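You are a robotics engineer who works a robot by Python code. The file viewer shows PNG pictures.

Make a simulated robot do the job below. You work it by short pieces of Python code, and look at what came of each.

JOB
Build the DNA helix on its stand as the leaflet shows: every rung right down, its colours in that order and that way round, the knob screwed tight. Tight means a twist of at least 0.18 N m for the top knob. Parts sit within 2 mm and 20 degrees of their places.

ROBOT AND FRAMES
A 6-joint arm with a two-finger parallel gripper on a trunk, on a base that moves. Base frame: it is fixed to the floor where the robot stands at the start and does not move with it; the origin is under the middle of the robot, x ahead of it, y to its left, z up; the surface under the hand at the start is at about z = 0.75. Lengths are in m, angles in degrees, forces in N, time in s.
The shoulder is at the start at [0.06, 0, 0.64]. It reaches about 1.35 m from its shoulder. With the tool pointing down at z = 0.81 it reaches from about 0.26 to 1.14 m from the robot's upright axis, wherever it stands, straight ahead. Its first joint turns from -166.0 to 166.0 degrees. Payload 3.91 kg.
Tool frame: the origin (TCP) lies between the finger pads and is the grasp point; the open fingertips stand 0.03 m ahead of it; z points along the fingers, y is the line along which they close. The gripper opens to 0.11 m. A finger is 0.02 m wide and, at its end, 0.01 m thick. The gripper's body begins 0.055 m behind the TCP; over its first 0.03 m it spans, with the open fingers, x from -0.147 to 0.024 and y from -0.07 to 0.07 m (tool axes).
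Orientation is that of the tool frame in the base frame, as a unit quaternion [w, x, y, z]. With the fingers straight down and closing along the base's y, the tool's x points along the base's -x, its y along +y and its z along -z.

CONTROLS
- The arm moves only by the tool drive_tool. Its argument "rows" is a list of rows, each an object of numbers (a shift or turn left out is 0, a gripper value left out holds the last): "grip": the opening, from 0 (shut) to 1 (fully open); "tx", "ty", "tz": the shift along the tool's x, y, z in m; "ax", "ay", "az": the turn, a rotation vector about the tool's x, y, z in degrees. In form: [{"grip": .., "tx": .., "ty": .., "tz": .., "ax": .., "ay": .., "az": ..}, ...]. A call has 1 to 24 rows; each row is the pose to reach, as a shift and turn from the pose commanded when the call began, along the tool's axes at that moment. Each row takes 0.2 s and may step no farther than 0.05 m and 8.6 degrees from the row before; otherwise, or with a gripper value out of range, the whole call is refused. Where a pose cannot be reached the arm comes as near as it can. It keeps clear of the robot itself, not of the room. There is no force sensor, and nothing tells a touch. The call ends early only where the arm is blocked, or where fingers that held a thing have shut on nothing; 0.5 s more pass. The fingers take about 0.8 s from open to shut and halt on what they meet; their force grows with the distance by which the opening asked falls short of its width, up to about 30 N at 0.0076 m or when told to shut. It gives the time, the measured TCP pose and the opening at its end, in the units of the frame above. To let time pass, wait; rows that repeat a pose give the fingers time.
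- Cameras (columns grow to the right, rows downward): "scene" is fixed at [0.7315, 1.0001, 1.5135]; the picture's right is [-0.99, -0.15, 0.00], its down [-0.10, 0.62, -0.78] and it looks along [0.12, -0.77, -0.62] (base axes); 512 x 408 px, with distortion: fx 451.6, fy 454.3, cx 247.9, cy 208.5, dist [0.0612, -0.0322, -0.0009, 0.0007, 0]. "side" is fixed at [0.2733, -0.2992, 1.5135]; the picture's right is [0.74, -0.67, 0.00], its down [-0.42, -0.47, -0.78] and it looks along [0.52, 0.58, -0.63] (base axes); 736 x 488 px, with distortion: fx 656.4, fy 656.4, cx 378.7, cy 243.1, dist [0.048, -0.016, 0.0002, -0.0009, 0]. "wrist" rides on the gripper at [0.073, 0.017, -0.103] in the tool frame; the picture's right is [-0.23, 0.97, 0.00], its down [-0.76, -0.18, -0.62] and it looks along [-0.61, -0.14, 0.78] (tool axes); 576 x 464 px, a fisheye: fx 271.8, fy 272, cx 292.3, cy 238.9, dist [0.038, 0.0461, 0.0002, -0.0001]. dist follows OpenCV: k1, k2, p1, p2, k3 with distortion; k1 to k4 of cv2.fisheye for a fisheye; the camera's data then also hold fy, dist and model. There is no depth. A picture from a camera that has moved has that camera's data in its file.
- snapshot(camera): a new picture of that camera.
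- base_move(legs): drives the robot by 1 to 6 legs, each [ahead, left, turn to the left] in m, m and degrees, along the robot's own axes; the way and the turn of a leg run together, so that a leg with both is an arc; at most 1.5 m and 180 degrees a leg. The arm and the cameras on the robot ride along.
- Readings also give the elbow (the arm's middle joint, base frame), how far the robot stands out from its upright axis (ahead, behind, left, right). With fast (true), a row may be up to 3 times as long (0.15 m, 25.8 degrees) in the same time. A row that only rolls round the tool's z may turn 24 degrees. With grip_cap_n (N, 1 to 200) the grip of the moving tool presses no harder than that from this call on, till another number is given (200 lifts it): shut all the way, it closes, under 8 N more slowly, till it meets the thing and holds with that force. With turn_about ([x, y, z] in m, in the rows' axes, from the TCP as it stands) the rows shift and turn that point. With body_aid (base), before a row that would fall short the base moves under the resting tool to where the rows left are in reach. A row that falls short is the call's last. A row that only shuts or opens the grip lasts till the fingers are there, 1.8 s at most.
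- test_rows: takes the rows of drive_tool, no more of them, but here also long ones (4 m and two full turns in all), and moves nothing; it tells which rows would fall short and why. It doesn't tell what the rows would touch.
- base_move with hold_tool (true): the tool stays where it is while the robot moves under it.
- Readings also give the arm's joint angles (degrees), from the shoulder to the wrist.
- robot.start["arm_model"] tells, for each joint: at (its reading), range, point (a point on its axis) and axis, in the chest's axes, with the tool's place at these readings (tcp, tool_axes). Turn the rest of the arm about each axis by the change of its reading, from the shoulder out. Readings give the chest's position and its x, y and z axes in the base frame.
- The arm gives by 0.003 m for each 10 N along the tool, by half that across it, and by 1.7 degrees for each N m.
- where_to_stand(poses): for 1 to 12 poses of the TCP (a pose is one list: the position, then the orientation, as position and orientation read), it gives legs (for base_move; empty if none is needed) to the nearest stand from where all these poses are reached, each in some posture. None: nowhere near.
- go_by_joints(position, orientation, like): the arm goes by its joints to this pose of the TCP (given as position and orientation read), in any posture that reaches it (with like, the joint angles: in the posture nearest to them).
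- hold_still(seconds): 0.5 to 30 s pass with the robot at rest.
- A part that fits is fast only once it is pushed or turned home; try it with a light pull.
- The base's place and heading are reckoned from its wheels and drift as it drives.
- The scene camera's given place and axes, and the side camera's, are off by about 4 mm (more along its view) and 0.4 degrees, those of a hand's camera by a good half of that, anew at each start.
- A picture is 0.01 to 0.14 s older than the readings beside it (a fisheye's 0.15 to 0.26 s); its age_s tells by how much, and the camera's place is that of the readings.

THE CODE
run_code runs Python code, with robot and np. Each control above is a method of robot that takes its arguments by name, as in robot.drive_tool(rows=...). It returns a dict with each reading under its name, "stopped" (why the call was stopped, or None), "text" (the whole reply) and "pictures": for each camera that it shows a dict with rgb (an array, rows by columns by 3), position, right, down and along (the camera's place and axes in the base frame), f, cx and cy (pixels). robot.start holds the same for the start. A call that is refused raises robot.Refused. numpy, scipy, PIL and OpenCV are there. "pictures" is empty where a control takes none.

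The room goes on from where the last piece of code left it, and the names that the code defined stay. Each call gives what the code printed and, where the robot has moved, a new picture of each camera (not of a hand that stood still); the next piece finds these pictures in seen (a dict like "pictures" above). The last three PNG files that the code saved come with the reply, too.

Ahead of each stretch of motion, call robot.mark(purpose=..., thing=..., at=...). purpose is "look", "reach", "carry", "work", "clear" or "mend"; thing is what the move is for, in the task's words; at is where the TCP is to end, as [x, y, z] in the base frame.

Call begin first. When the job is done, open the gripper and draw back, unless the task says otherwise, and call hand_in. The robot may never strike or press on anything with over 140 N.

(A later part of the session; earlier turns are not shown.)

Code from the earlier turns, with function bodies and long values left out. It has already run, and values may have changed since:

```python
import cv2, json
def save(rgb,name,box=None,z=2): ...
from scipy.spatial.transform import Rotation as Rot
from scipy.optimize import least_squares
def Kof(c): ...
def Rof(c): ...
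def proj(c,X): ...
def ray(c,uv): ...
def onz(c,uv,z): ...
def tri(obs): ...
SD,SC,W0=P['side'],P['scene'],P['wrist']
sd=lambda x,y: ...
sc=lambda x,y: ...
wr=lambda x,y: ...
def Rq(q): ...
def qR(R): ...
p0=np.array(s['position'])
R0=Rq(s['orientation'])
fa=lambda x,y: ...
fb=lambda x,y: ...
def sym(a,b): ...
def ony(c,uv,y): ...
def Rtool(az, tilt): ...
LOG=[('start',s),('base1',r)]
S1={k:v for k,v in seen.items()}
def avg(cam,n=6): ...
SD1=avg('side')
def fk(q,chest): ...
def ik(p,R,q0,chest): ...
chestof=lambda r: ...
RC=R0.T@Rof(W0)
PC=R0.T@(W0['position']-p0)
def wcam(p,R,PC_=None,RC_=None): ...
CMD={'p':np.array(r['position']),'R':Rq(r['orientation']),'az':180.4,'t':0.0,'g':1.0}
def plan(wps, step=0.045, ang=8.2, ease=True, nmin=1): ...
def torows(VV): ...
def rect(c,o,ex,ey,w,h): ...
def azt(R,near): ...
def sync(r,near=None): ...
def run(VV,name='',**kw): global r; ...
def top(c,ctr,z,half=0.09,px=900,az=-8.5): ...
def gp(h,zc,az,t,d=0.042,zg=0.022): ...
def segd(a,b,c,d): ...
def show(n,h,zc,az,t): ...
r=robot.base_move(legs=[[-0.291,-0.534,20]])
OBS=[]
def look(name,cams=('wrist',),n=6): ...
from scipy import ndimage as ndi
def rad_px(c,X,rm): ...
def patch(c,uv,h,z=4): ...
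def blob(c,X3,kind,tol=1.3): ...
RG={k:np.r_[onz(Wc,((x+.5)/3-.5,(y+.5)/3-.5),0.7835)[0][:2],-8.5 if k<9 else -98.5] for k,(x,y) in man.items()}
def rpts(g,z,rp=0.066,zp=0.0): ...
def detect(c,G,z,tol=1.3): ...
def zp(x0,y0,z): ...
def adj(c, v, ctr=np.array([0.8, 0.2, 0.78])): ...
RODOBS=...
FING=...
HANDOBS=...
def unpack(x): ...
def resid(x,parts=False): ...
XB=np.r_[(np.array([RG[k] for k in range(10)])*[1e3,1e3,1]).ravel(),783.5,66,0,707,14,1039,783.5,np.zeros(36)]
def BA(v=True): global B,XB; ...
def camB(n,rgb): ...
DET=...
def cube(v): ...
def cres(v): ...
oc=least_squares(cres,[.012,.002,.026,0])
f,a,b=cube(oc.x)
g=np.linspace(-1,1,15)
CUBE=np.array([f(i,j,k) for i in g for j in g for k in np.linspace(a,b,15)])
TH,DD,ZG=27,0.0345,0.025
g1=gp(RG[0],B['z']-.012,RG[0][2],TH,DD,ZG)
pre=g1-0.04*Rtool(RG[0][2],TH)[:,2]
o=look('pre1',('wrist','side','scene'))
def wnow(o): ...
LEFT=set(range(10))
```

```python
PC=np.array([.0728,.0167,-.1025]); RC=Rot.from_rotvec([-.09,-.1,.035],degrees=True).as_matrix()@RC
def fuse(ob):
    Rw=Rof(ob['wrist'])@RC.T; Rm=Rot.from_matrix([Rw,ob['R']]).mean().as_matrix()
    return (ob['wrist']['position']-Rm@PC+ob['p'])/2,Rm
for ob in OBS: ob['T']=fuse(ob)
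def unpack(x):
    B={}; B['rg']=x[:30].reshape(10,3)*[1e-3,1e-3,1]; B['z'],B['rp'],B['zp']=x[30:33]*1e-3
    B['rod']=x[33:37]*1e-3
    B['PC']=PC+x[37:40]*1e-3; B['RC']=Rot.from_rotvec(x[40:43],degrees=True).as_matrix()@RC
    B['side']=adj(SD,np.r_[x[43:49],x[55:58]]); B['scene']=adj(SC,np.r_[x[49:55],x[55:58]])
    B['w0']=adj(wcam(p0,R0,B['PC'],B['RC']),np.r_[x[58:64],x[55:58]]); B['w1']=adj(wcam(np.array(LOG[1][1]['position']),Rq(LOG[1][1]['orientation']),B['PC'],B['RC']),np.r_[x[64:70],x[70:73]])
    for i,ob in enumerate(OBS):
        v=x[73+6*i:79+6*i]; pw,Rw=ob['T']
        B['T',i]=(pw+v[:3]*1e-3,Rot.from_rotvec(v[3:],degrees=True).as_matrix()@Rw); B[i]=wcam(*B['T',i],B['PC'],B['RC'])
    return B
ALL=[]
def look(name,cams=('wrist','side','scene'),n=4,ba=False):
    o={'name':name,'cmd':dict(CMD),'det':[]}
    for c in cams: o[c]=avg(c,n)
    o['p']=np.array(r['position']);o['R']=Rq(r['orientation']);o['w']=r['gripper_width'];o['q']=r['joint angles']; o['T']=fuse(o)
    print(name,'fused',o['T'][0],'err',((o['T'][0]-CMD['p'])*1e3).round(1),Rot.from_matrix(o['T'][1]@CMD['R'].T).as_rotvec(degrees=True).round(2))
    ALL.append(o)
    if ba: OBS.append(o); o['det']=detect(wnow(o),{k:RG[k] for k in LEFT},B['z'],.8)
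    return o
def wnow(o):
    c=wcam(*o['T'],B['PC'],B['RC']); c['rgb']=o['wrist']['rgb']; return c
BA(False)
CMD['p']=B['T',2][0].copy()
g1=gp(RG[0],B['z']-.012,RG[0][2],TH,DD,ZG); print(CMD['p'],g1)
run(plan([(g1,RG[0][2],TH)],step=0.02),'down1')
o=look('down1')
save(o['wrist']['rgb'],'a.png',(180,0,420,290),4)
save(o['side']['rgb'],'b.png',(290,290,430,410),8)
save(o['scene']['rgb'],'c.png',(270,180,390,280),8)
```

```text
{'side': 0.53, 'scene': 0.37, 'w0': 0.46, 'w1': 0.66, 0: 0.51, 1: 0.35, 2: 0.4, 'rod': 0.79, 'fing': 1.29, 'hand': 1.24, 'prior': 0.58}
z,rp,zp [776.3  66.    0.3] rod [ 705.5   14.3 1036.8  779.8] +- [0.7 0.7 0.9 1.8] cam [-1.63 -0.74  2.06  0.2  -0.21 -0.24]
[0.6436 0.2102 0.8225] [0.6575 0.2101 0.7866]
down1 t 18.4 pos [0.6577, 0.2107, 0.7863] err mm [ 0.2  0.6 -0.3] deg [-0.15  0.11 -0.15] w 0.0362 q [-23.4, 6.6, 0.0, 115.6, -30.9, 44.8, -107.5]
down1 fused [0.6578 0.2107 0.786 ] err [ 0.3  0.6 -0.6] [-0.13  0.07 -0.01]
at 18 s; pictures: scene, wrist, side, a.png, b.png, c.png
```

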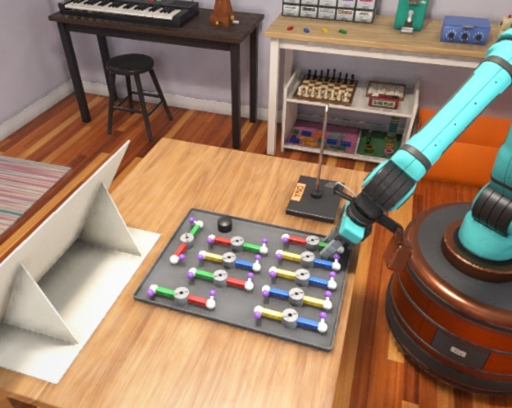

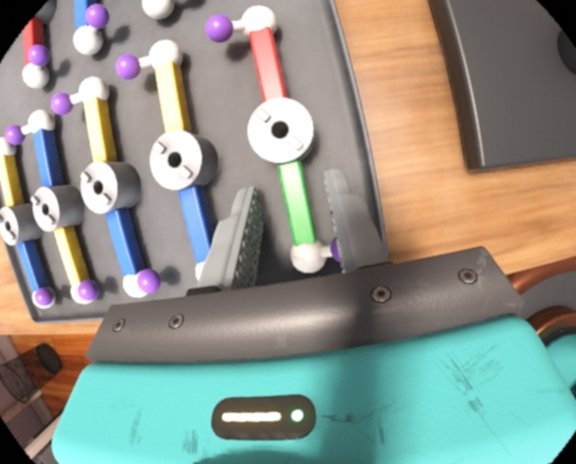

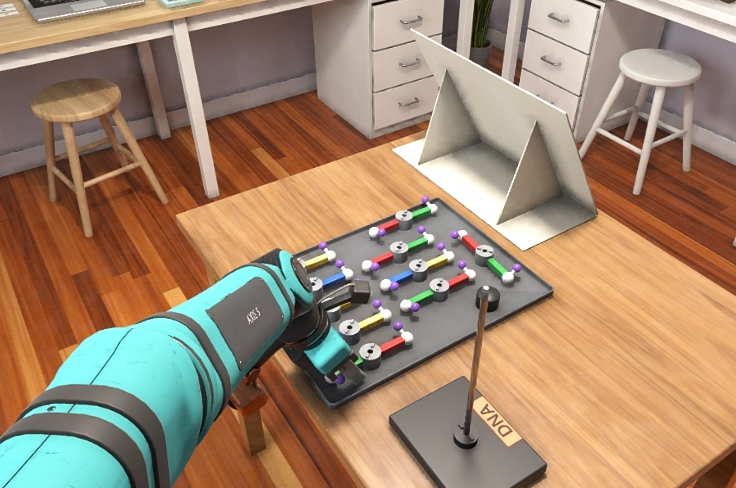

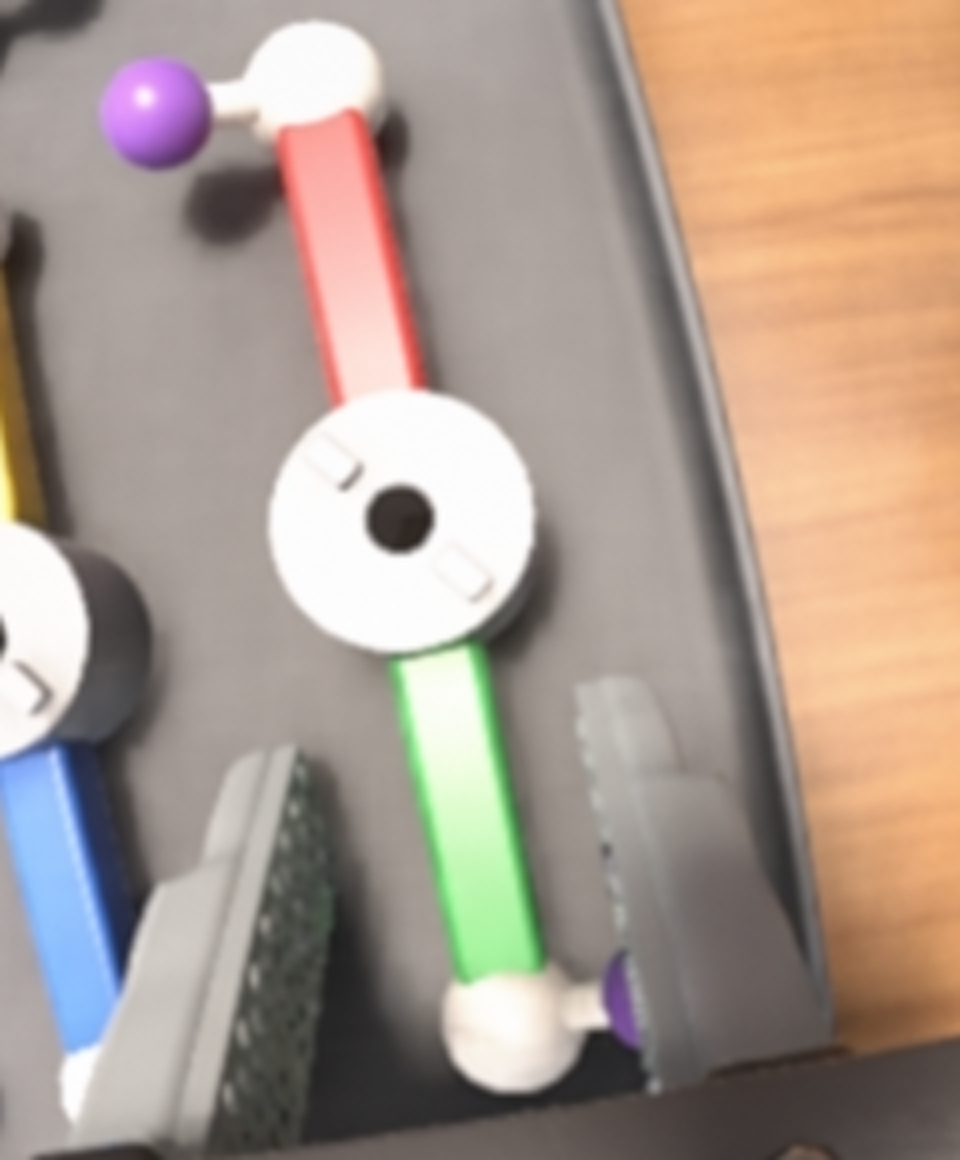

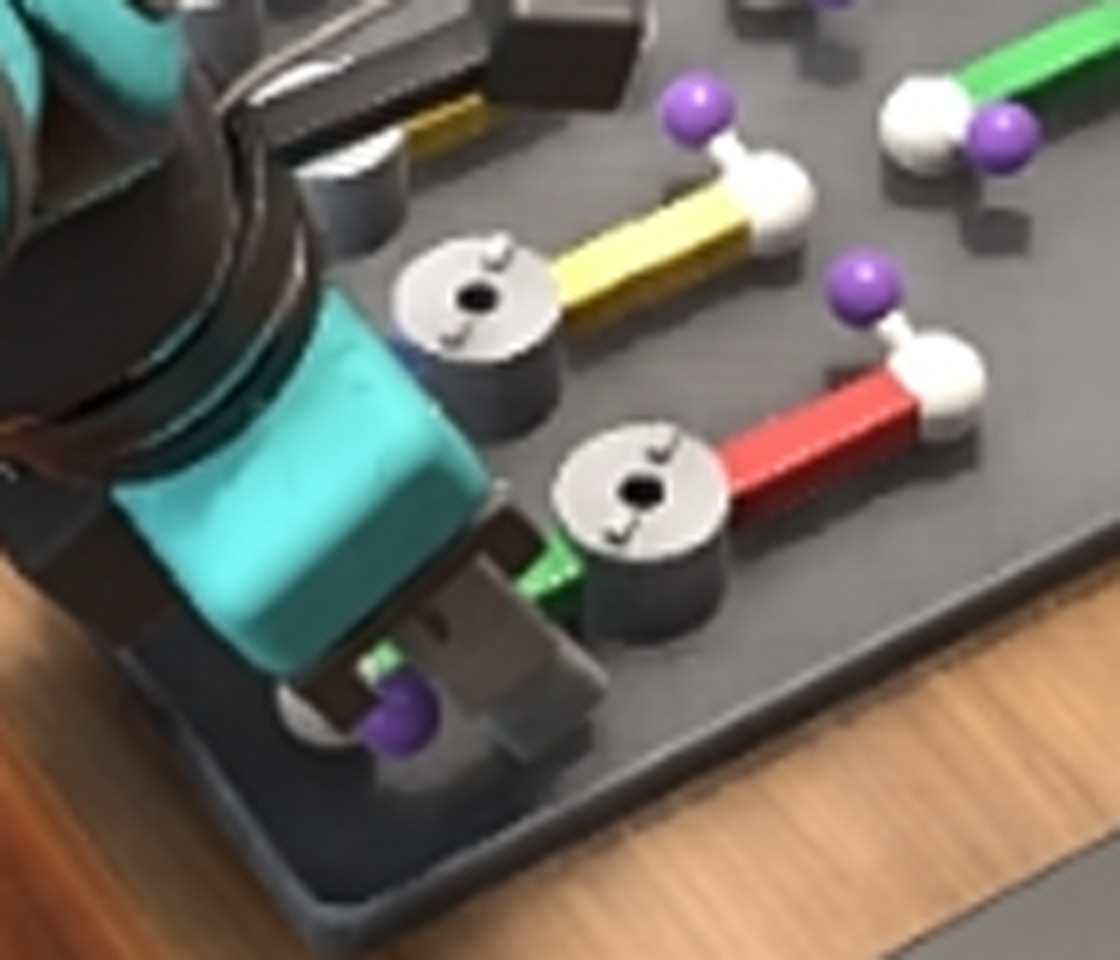

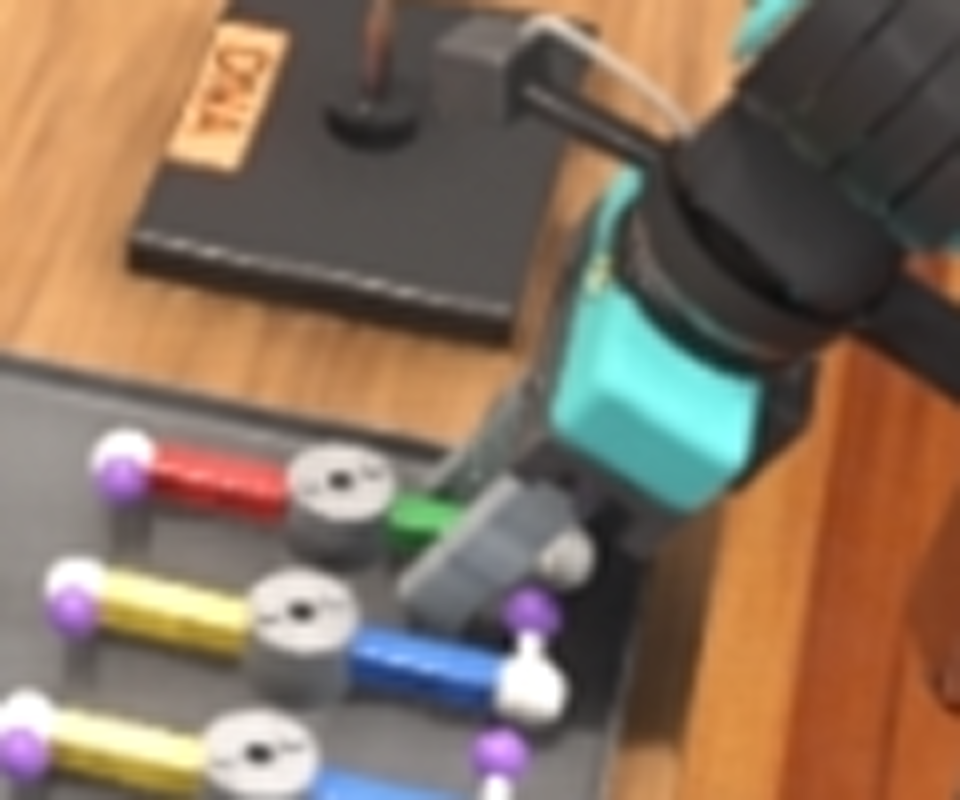

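```python
OBS.append(o); o['det']=detect(wnow(o),{k:RG[k] for k in LEFT},B['z'],.8); BA(False)
def grip(g,name='grip',**kw):
    global r
    r=robot.drive_tool(rows=[{'grip':g}],**kw); CMD['g']=g; print(name,r['gripper_width'],r['stopped'])
def ring(ctr,nrm,rad,n=72):
    nrm=nrm/np.linalg.norm(nrm); e1=np.cross(nrm,[0.1,1,0.05]); e1/=np.linalg.norm(e1); e2=np.cross(nrm,e1); a=np.arange(n)*2*np.pi/n
    return np.cos(a)[:,None]*e1+np.sin(a)[:,None]*e2,e1,e2
def circ(c,ctr,rad,nrm=None,kind='bright',win=0.003,it=3):
    # refine the centre of a circle (or a ball's outline); gives centre, radius, share of inliers
    im=c['rgb'].astype(np.float32); ctr=np.array(ctr,float)
    F={'bright':im.min(2),'dark':-im.mean(2),'p':np.minimum(im[...,2]-im[...,1],1.8*(im[...,0]-im[...,1])),'grey':im[...,2]-im[...,0],'any':im.mean(2)}[kind]
    rng=np.random.default_rng(0); r0=rad
    for k in range(it):
        U,e1,e2=ring(ctr,ctr-c['position'] if nrm is None else np.array(nrm,float),rad)
        w=win if k==0 else min(win,.0018); t=np.linspace(-w,w,61); X=ctr+U[:,None]*(rad+t)[None,:,None]
        uv=proj(c,X.reshape(-1,3)); v=ndi.map_coordinates(F,[uv[:,1],uv[:,0]],order=3,mode='nearest').reshape(len(U),-1)
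        gr=-ndi.gaussian_filter1d(v,0.0003/(t[1]-t[0]),axis=1,order=1,mode='nearest')
        if kind=='any': gr=abs(gr)
        j=gr.argmax(1); st=gr.max(1); ok=(j>1)&(j<59)&(st>.25*np.percentile(st,80))
        Q=(U*(rad+t[j])[:,None])[ok]@np.c_[e1,e2]
        if len(Q)<10: return None
        A=np.c_[2*Q,np.ones(len(Q))]; b=(Q**2).sum(1); best=None; tol=max(.00025,.45*rad/rad_px(c,ctr,rad))
        for _ in range(150):
            i=rng.choice(len(Q),3,replace=False)
            try: x=np.linalg.solve(A[i],b[i])
            except Exception: continue
            rr=np.sqrt(max(x[2]+x[:2]@x[:2],0))
            if abs(rr-r0)>.0011: continue
            m=abs(np.linalg.norm(Q-x[:2],axis=1)-rr)<tol
            if best is None or m.sum()>best.sum(): best=m
        if best is None or best.sum()<10: return None
        x=np.linalg.lstsq(A[best],b[best],rcond=None)[0]; rad=np.sqrt(x[2]+x[:2]@x[:2]); ctr=ctr+x[0]*e1+x[1]*e2
    return ctr,rad,best.sum()/len(U)
c18,s18=np.cos(np.radians(18)),np.sin(np.radians(18))
# rung frame: origin at the centre of the hub's top, x toward the free arm
FEAT={'hub':([0,0,0],.016,1,'bright'),'hole':([0,0,0],.004,1,'dark'),'pf':([.066*c18,.066*s18,0],.007,0,'p'),'pn':([-.066*c18,-.066*s18,0],.007,0,'p'),'wf':([.066,0,-.012],.0095,0,'bright'),'wn':([-.066,0,-.012],.0095,0,'bright')}
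def feats(c,pr,Rr,names=FEAT,win=.003):
    out={}
    for n in names:
        X,rad,flat,kind=FEAT[n]; f=circ(c,pr+Rr@np.array(X),rad,Rr[:,2] if flat else None,kind,win)
        if f is not None and f[2]>.4: out[n]=(proj(c,f[0])[0],f[1],f[2])
    return out
Rz=lambda a:Rot.from_euler('z',a,degrees=True).as_matrix()
def inhand(o,t=None,d=None,names=FEAT,v=True):
    # pose of the held rung in a level frame that rides with the tool (nominal: zero)
    t=TH if t is None else t; d=DD if d is None else d
    c=wcam(gp((0,0),-.012,0,t,d,ZG),Rtool(0,t),B['PC'],B['RC']); c['rgb']=o['wrist']['rgb']; x=np.zeros(6)
    for _ in range(2):
        Fs=feats(c,x[:3]*1e-3,Rot.from_rotvec(x[3:],degrees=True).as_matrix(),names)
        def f(x):
            R_=Rot.from_rotvec(x[3:],degrees=True).as_matrix()
            return np.r_[np.concatenate([(proj(c,x[:3]*1e-3+R_@np.array(FEAT[n][0]))[0]-a[0])*a[2]**2/.2 for n,a in Fs.items()]),x/[3,3,2,1,3,3]]
        o_=least_squares(f,x); x=o_.x
    if v: print(' '.join('%s(%.1f,%.1f|%.1f|%.1f)'%(n,*a[0],a[1]*1e3,a[2]) for n,a in Fs.items()))
    print('in hand: mm',x[:3].round(2),'deg',x[3:].round(2),'cost %.1f'%o_.cost); o['ih']=x; o['F']=Fs
    return x
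inhand(o)
grip(0)
o=look('grip1'); inhand(o)
save(o['wrist']['rgb'],'a.png',(180,0,420,290),4)
```

```text
{'side': 0.49, 'scene': 0.39, 'w0': 0.49, 'w1': 0.71, 0: 0.52, 1: 0.37, 2: 0.33, 3: 0.63, 'rod': 0.78, 'fing': 1.29, 'hand': 1.24, 'prior': 0.62}
z,rp,zp [776.5  66.    0.4] rod [ 705.6   14.2 1036.8  780. ] +- [0.7 0.7 0.9 1.8] cam [-1.7  -0.66  2.08  0.23 -0.19 -0.24]
hub(279.4,129.3|16.1|0.9) hole(279.4,129.3|4.1|1.0) pf(218.5,27.9|7.1|1.0) wf(258.3,23.6|10.1|0.5) wn(308.2,254.6|9.9|0.6)
in hand: mm [ 0.13 -1.55  1.23] deg [-0.38  0.12 -0.05] cost 3.7
grip 0.011 None
grip1 fused [0.6576 0.2105 0.7857] err [ 0.1  0.4 -0.9] [-0.23  0.09 -0.03]
hub(275.5,130.4|16.3|0.9) hole(275.3,130.4|4.2|1.0) pf(216.3,27.2|7.1|1.0) wf(256.5,23.4|10.3|0.5)
in hand: mm [0.3  0.63 0.05] deg [ 0.62 -1.1  -1.17] cost 1.6
at 19 s; pictures: scene, wrist, side, a.png
```

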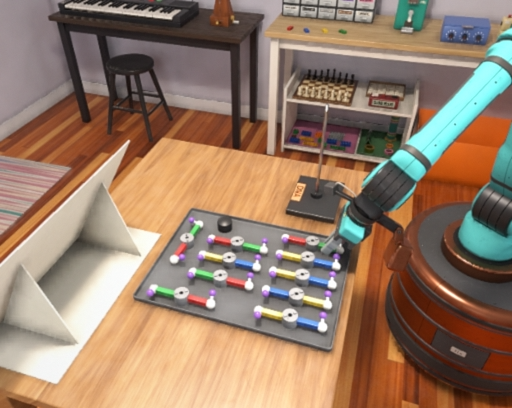

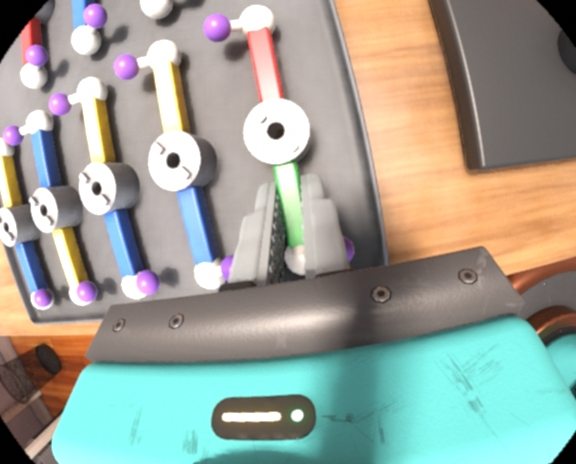

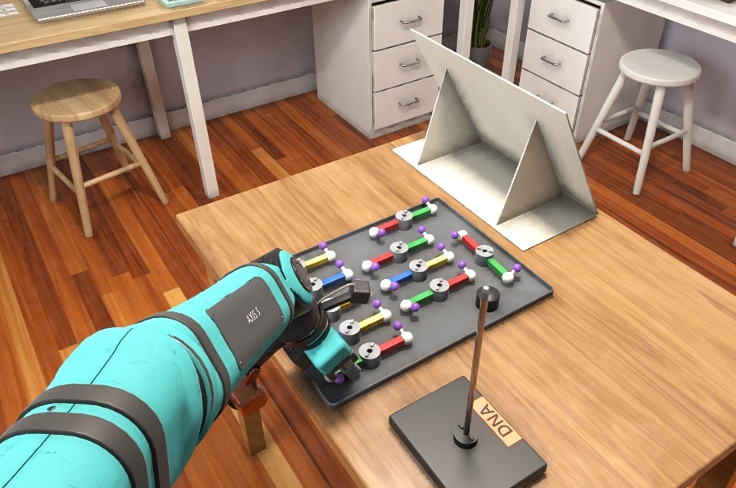

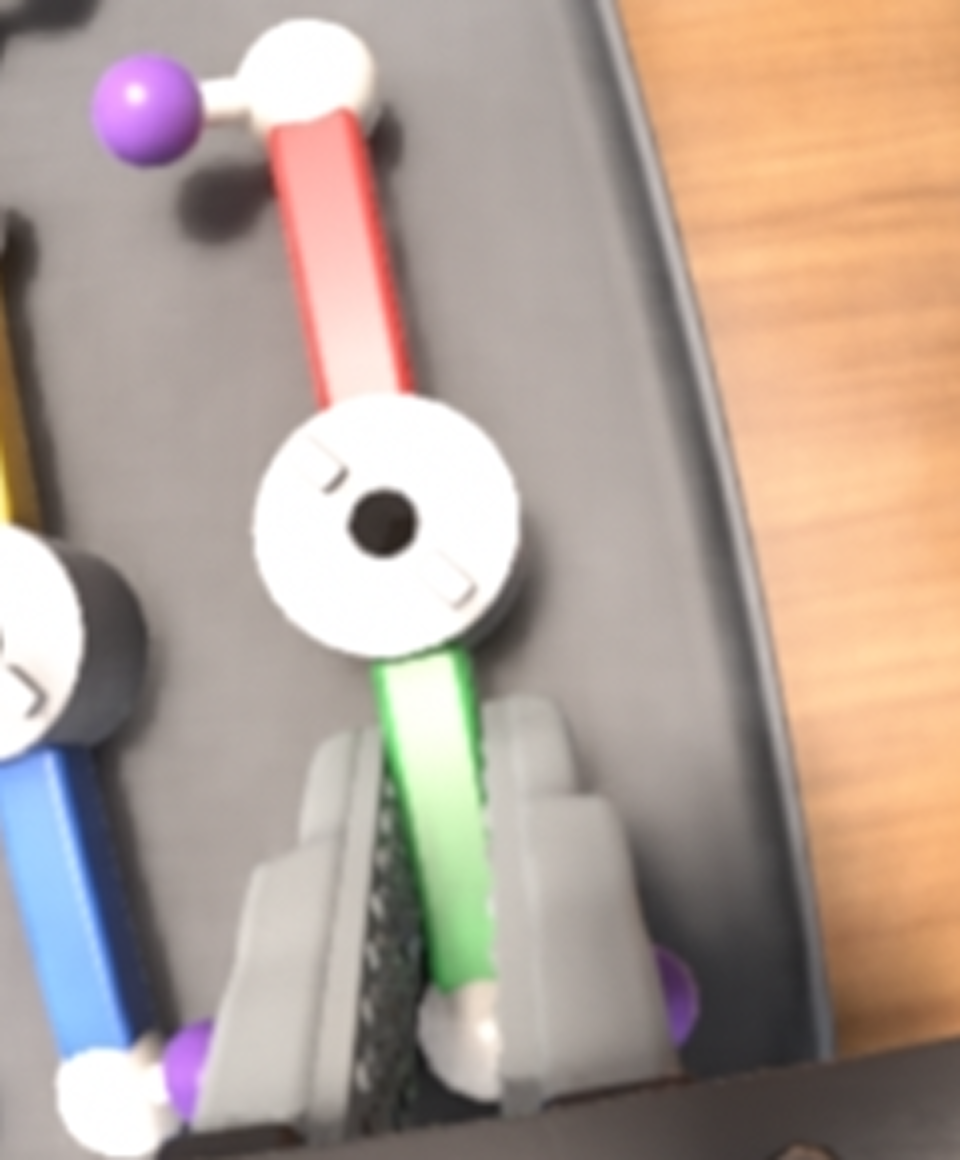

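```python
for nm in ('down1','grip1'):
    ob=[a for a in ALL if a['name']==nm][-1]; c=camB('side',ob['side']['rgb'])
    D=detect(c,RG,B['z'],.9); print(nm,[(k,((onz(c,b,B['z'])[0][:2]-RG[k][:2])*1e3).round(1).tolist()) for k,j,b in D if j==0])
z3=zp(0,0,3); C=onz(B[1],[z3(953,338),z3(1294,282),z3(1331,540)],0.768); print(C)
ang=lambda v:np.degrees(np.arctan2(v[1],v[0]))
print(ang(C[1]-C[0]),ang(C[1]-C[2]))
C=onz(B['side'],[sd(975,823),sd(678,985),sd(1307,1178)],0.768); print(C,ang(C[2]-C[0]),ang(C[0]-C[1]))
def hp(xy,ztop,az,t=None,d=None): # TCP for a hub-top place
    t=TH if t is None else t
    return (gp(xy,ztop-.012,az,t,DD if d is None else d,ZG),az,t)
ROD=B['rod'][:2].copy(); ZT=B['rod'][2]; ZC=B['rod'][3]; A1=-98.0
robot.mark(purpose="carry",thing="rung 1 (red-green)",at=list(hp(ROD,ZC+.024,A1)[0]))
VV=plan([hp(RG[0],B['z']+.05,RG[0][2]),hp((0.695,0.17),0.99,-58),hp((0.688,0.10),ZT+.04,-86),hp(ROD+[-.02,.03],ZT+.036,A1)])
print(len(VV)); run(VV,'carry1')
o=look('near1',n=6); inhand(o)
save(o['wrist']['rgb'],'a.png',(180,0,420,290),4)
save(o['side']['rgb'],'b.png',(400,190,580,340),6)
save(o['scene']['rgb'],'c.png',(270,40,390,140),8)
```

```text
down1 [(0, [0.0, -0.2]), (1, [0.0, -0.2]), (5, [0.4, -0.1]), (6, [0.0, -0.5]), (7, [-0.0, -0.7]), (8, [-0.1, -0.8]), (9, [0.0, -0.2])]
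grip1 [(0, [0.3, 1.3]), (1, [0.0, -0.2]), (5, [0.4, -0.1]), (6, [0.0, -0.5]), (7, [-0.0, -0.7]), (8, [-0.2, -0.8]), (9, [0.0, -0.2])]
[[ 0.7797  0.0882  0.768 ]
 [ 0.7573 -0.0789  0.768 ]
 [ 0.6317 -0.0602  0.768 ]]
-97.62445113695581 -8.47186569168623
[[ 0.78    0.0869  0.768 ]
 [ 0.654   0.1044  0.768 ]
 [ 0.7567 -0.0781  0.768 ]] -98.05997188671091 -7.907584527206221
14
carry1 t 22.3 pos [0.6915, 0.0918, 1.0835] err mm [-0.5  2.2  0.5] deg [ 0.04  0.11 -0.2 ] w 0.011 q [-12.8, 8.8, 0.0, 80.7, -20.7, 108.1, -51.1]
near1 fused [0.6911 0.0926 1.0836] err [-0.8  3.   0.6] [ 0.02  0.1  -0.09]
hub(275.0,130.6|16.6|0.9) hole(274.9,130.5|4.3|1.0) pf(215.0,28.4|7.5|1.0) wf(255.0,23.4|10.2|0.7)
in hand: mm [ 0.74  1.14 -2.06] deg [ 0.95 -2.09 -0.63] cost 4.1
at 22 s; pictures: scene, wrist, side, a.png, b.png, c.png
```

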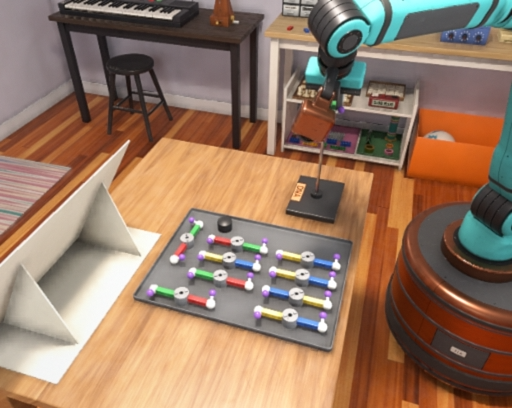

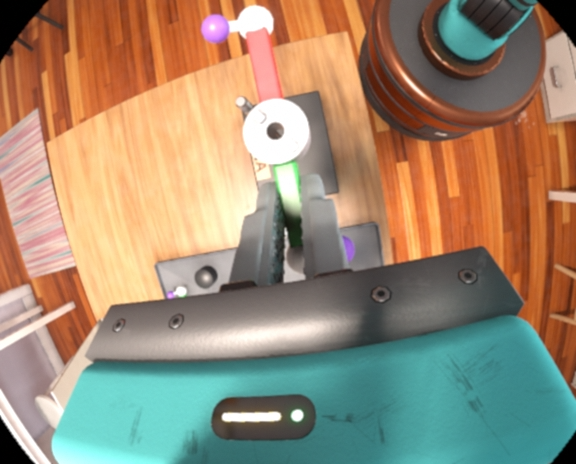

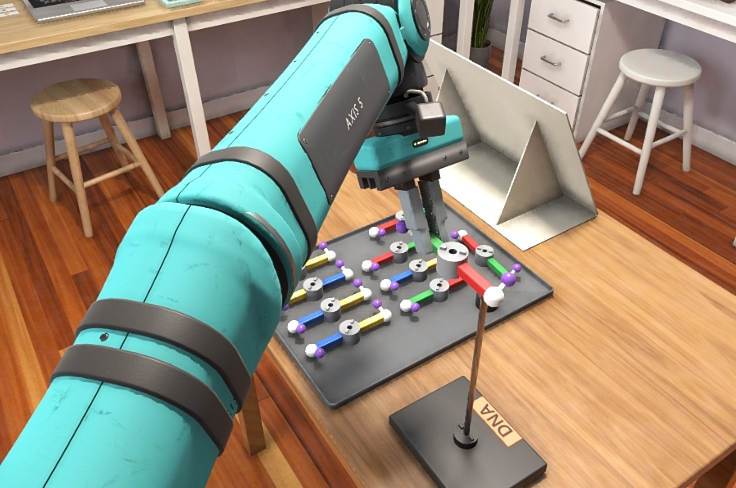

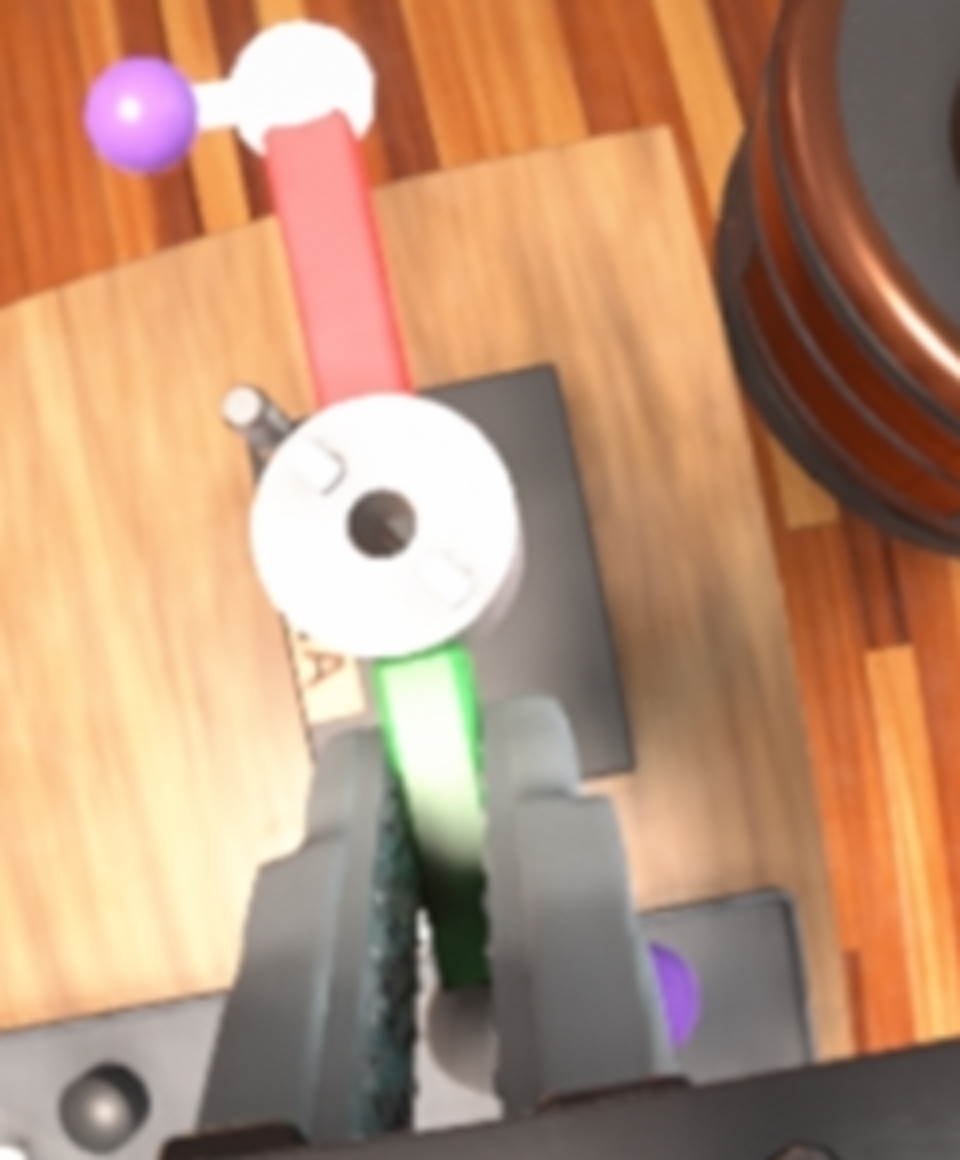

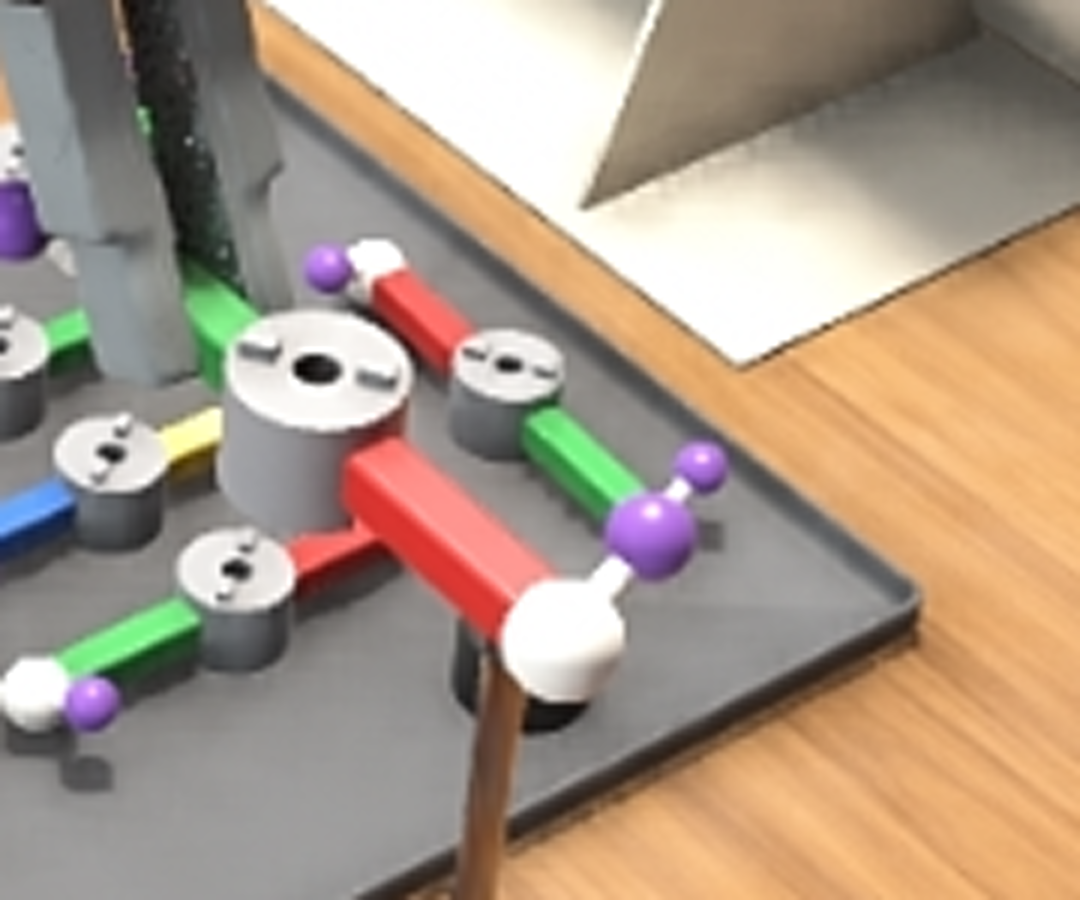

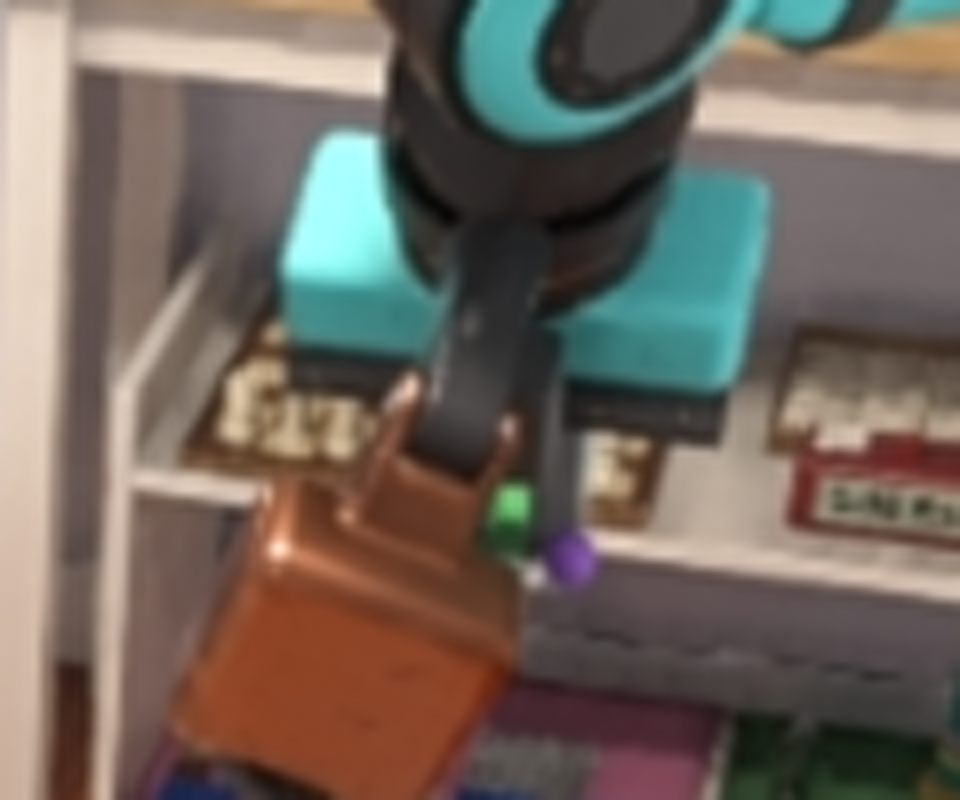

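```python
c=camB('side',SD1['rgb']); f=circ(c,np.r_[ROD,ZT],.0027,[0,0,1],'bright',.002); print('side tip',f,proj(c,f[0]),RODOBS[0]); TIPSD=proj(c,f[0])[0]
RV=lambda v:Rot.from_rotvec(v,degrees=True).as_matrix()
def rungpose(T,x,t,d):
    pn,Rn=gp((0,0),-.012,0,t,d,ZG),Rtool(0,t); M=T[1]@Rn.T
    return T[0]+M@(x[:3]*1e-3-pn),M@RV(x[3:])
def tip(o):
    c=wnow(o); X=np.r_[ROD,ZT]; best=None
    for dx in (-.0015,0,.0015):
        for dy in (-.0015,0,.0015):
            f=circ(c,X+[dx,dy,0],.0028,[0,0,1],'bright',.0015)
            if f is not None and (best is None or f[2]>best[2]): best=f
    print('tip',best); return proj(c,best[0])[0]
def joint(o,tipuv=None,t=None,d=None,ih0=None,sg=(2,1,1,.6,.8,1),cams=('side',),rodfix=False,img=True):
    t=TH if t is None else t; d=DD if d is None else d
    ih0=np.zeros(6) if ih0 is None else np.array(ih0,float)
    pr,Rr=rungpose(o['T'],ih0,t,d); Fs={'wrist':feats(wnow(o),pr,Rr)}
    for n in cams: Fs[n]={k:a for k,a in feats(camB(n,o[n]['rgb']),pr,Rr).items() if a[2]>.5}
    def st(x):
        T=(o['T'][0]+x[:3]*1e-3,RV(x[3:6])@o['T'][1]); return T,rungpose(T,x[6:12],t,d),np.r_[ROD,ZT]+x[12:15]*1e-3
    def f(x):
        T,(pr,Rr),tp=st(x); cs={'wrist':wcam(*T,B['PC'],B['RC']),'side':B['side'],'scene':B['scene']}; out=[]
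        for n,F in Fs.items():
            for k,a in F.items(): out.append((proj(cs[n],pr+Rr@np.array(FEAT[k][0]))[0]-a[0])*a[2]**2/(.25 if k[0]!='w' else .4))
        if tipuv is not None: out.append((proj(cs['wrist'],tp)[0]-tipuv)/.25)
        out.append((proj(cs['side'],tp)[0]-TIPSD)/.25)
        return np.r_[np.concatenate(out),x[:6]/[.5,.5,.5,.1,.1,.1],(x[6:12]-ih0)/sg,x[12:]/(.1 if rodfix else .8)]
    o_=least_squares(f,np.r_[np.zeros(6),ih0,np.zeros(3)],loss='soft_l1',f_scale=2); x=o_.x; T,(pr,Rr),tp=st(x)
    for n,F in Fs.items(): print(n,' '.join('%s(%.1f,%.1f|%.1f)'%(k,*a[0],a[2]) for k,a in F.items()))
    print('cost %.1f'%o_.cost,'hand',x[:6].round(2),'ih',x[6:12].round(2),'rod',x[12:].round(2))
    bot=pr-.024*Rr[:,2]; yaw=ang(Rr[:,0])
    print('hub bottom - tip mm',((bot-tp)*1e3).round(2),'top z %.4f'%pr[2],'yaw %.2f'%yaw,'lean deg',np.degrees(Rr[:2,2]).round(2))
    o.update(ih=x[6:12],off=bot-tp,yaw=yaw,top=pr,Rr=Rr,tp=tp,Tj=T); return o
tv=tip(o); joint(o,tv,ih0=[0.2,0,1.2,0,0,-.8]); print(tv)
joint(o,tv,ih0=[0.2,0,1.2,0,0,-.8],cams=());
```

```text
side tip (array([0.7059, 0.0145, 1.0368]), np.float64(0.003041330205914605), np.float64(1.0)) [[485.6233 287.3694]] ('side', 'top', array([485.5714, 287.7143]), 0.4)
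tip (array([0.7034, 0.0115, 1.0368]), np.float64(0.0029742038610604663), np.float64(1.0))
wrist hub(274.8,130.5|0.9) hole(274.9,130.5|1.0) pf(215.0,28.4|1.0) wf(255.0,23.5|0.7)
side hub(452.5,251.0|1.0) hole(452.4,251.1|1.0) pf(507.9,278.5|1.0) pn(401.6,226.5|0.7) wf(493.4,296.4|0.8)
cost 14.5 hand [ 1.5   1.43  0.42 -0.02 -0.    0.08] ih [-0.02  0.71  1.42  0.09 -0.31 -0.51] rod [-0.78 -0.77  1.41]
hub bottom - tip mm [-17.86  34.98  13.03] top z 1.0752 yaw -98.53 lean deg [0.06 0.32]
[240.0077 100.9793]
wrist hub(274.8,130.5|0.9) hole(274.9,130.5|1.0) pf(215.0,28.4|1.0) wf(255.0,23.5|0.7)
cost 9.4 hand [ 0.92  0.72 -0.11  0.02 -0.02  0.04] ih [ 0.06  0.75  1.2   0.08 -0.24 -0.57] rod [-1.51 -1.07  1.93]
hub bottom - tip mm [-17.71  34.54  11.74] top z 1.0744 yaw -98.62 lean deg [0.03 0.2 ]
at 22 s; pictures: none, as the robot has not moved
```

```python
def rel(dv,daz=0,dt=0,g=None,t=None,d=None):
    # waypoint: the commanded hub place shifted by dv and turned about the hub
    d=DD if d is None else d
    h=CMD['p']-hp((0,0),0,CMD['az'],CMD['t'],d)[0]+np.array(dv)
    return hp(h[:2],h[2],CMD['az']+daz,CMD['t']+dt,d)+(g,)
on1=o
run(plan([rel([.0178,-.0348,-.009],daz=.55)],step=.025),'over1')
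o=look('over1',n=6); joint(o,None,ih0=on1['ih'],sg=(.3,.3,.5,.3,.3,.3),rodfix=False)
save(o['wrist']['rgb'],'a.png',(220,70,340,190),8)
save(o['side']['rgb'],'b.png',(420,210,580,350),6)
```

```text
over1 t 23.2 pos [0.7075, 0.0574, 1.0746] err mm [-1.8  2.6  0.6] deg [ 0.04  0.11 -0.08] w 0.011 q [-9.6, 8.2, 0.0, 82.5, -21.6, 105.7, -54.3]
over1 fused [0.7079 0.0577 1.0747] err [-1.4  2.8  0.7] [ 0.01  0.13 -0.09]
wrist hub(274.8,130.5|0.9) hole(274.8,130.4|1.0) pf(215.0,28.4|1.0) wf(255.0,23.4|0.7)
side hub(487.7,267.5|0.9) hole(487.7,267.4|1.0) pf(546.0,296.0|0.9) pn(434.0,242.3|0.6) wf(531.6,313.9|0.6)
cost 9.0 hand [ 0.33  1.13  1.06 -0.05 -0.    0.03] ih [-0.02  0.72  1.49  0.07 -0.2  -0.56] rod [0.13 0.16 0.21]
hub bottom - tip mm [-2.8  -1.19  6.06] top z 1.0670 yaw -98.07 lean deg [0.08 0.24]
at 23 s; pictures: scene, wrist, side, a.png, b.png
```

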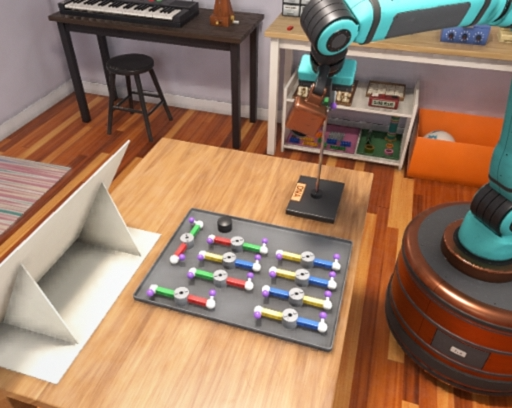

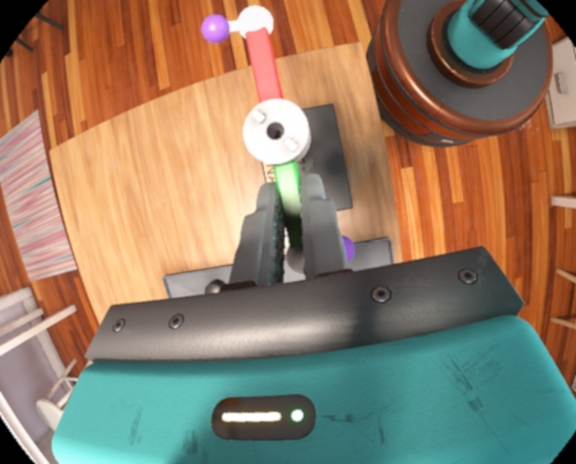

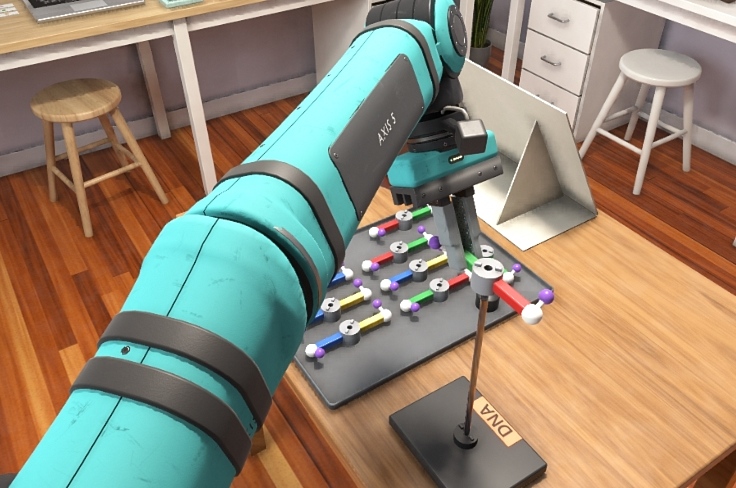

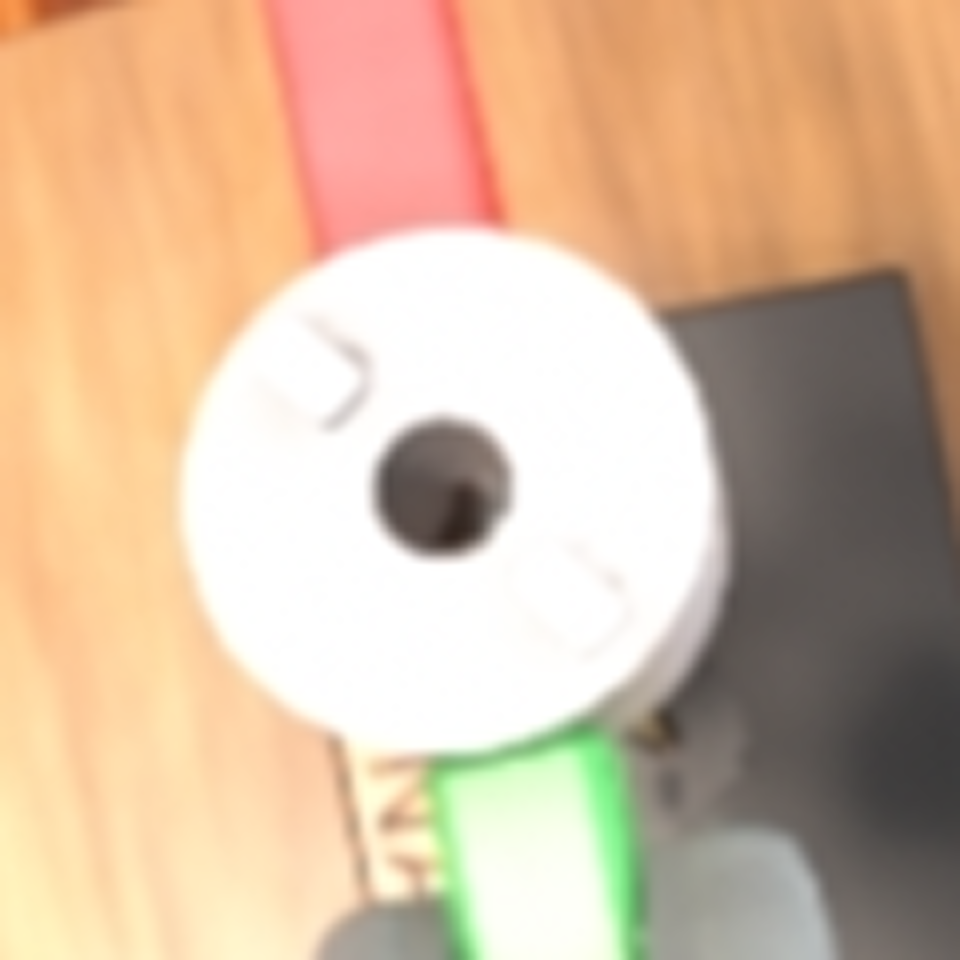

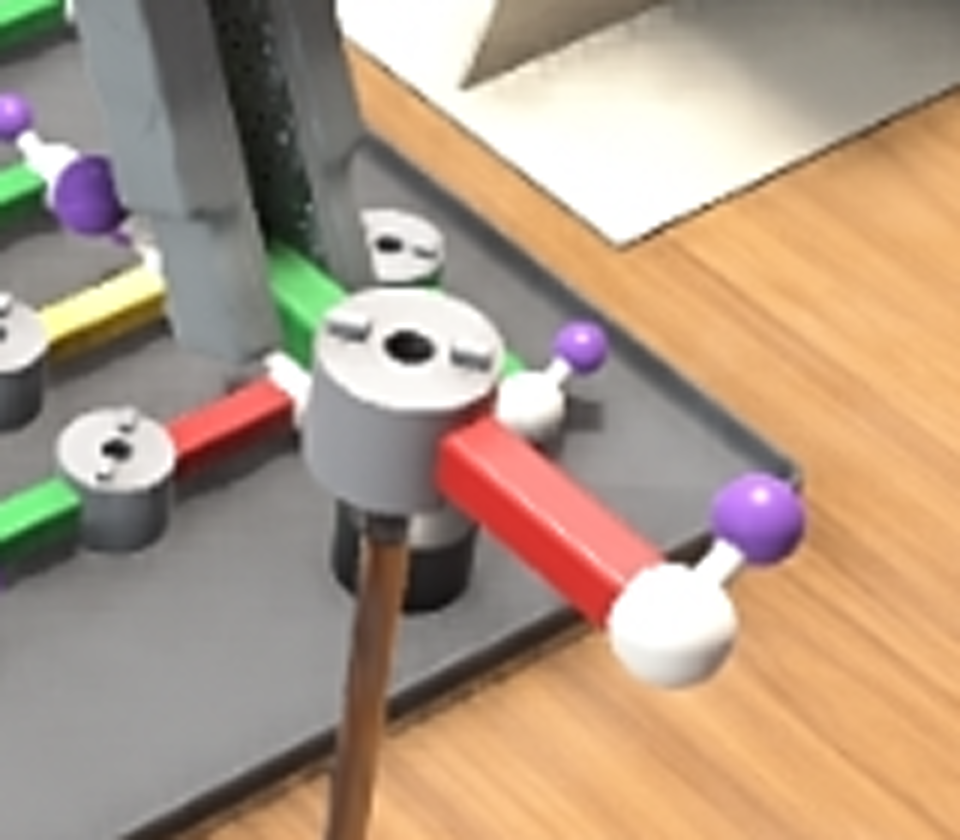

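```python
def follow(o,prev,**kw):
    # same estimate, carrying over the reading bias and the tip's place from an earlier look
    global ROD,ZT
    keep=(ROD.copy(),ZT,o['T']); ROD,ZT=prev['tp'][:2],prev['tp'][2]
    o['T']=(o['T'][0]+prev['Tj'][0]-prev['T'][0],o['T'][1])
    try: joint(o,kw.pop('tipuv',None),ih0=prev['ih'],sg=kw.pop('sg',(.2,.2,.3,.3,.3,.3)),rodfix=True,**kw)
    finally: ROD,ZT,o['T']=keep
    return o
follow(o,on1)
c=wcam(*o['Tj'],B['PC'],B['RC']); w=avg('wrist',12); box=(255,110,325,190); Z=14
im=cv2.resize(np.ascontiguousarray((255*(w['rgb'][box[1]:box[3],box[0]:box[2]]/255.)**.6).astype(np.uint8)),None,fx=Z,fy=Z,interpolation=cv2.INTER_CUBIC)
def drawc(im,c,ctr,rad,box,Z,col,nrm=(0,0,1.)):
    for u in (proj(c,np.array(ctr)+rad*ring(ctr,np.array(nrm),rad,40)[0])-box[:2]+.5)*Z: cv2.circle(im,(int(u[0]),int(u[1])),1,col,-1)
drawc(im,c,o['top']-[0,0,.024],.0042,box,Z,(0,255,0)); drawc(im,c,o['tp'],.003,box,Z,(255,0,0)); drawc(im,c,np.r_[o['tp'][:2],ZC],.016,box,Z,(0,0,255))
save(im,'a.png',z=1)
```

```text
wrist hub(274.8,130.5|0.9) hole(274.8,130.4|1.0) pf(215.0,28.4|1.0) wf(255.0,23.4|0.7)
side hub(487.7,267.5|0.9) hole(487.7,267.4|1.0) pf(546.0,296.0|0.9) pn(434.8,242.1|0.6) wf(531.6,313.9|0.6)
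cost 5.6 hand [ 0.16  0.93  0.63 -0.03 -0.    0.01] ih [ 0.03  0.75  1.31  0.08 -0.23 -0.58] rod [0.01 0.01 0.01]
hub bottom - tip mm [-0.43  0.5   3.61] top z 1.0663 yaw -98.11 lean deg [0.08 0.26]
at 23 s; pictures: a.png
```

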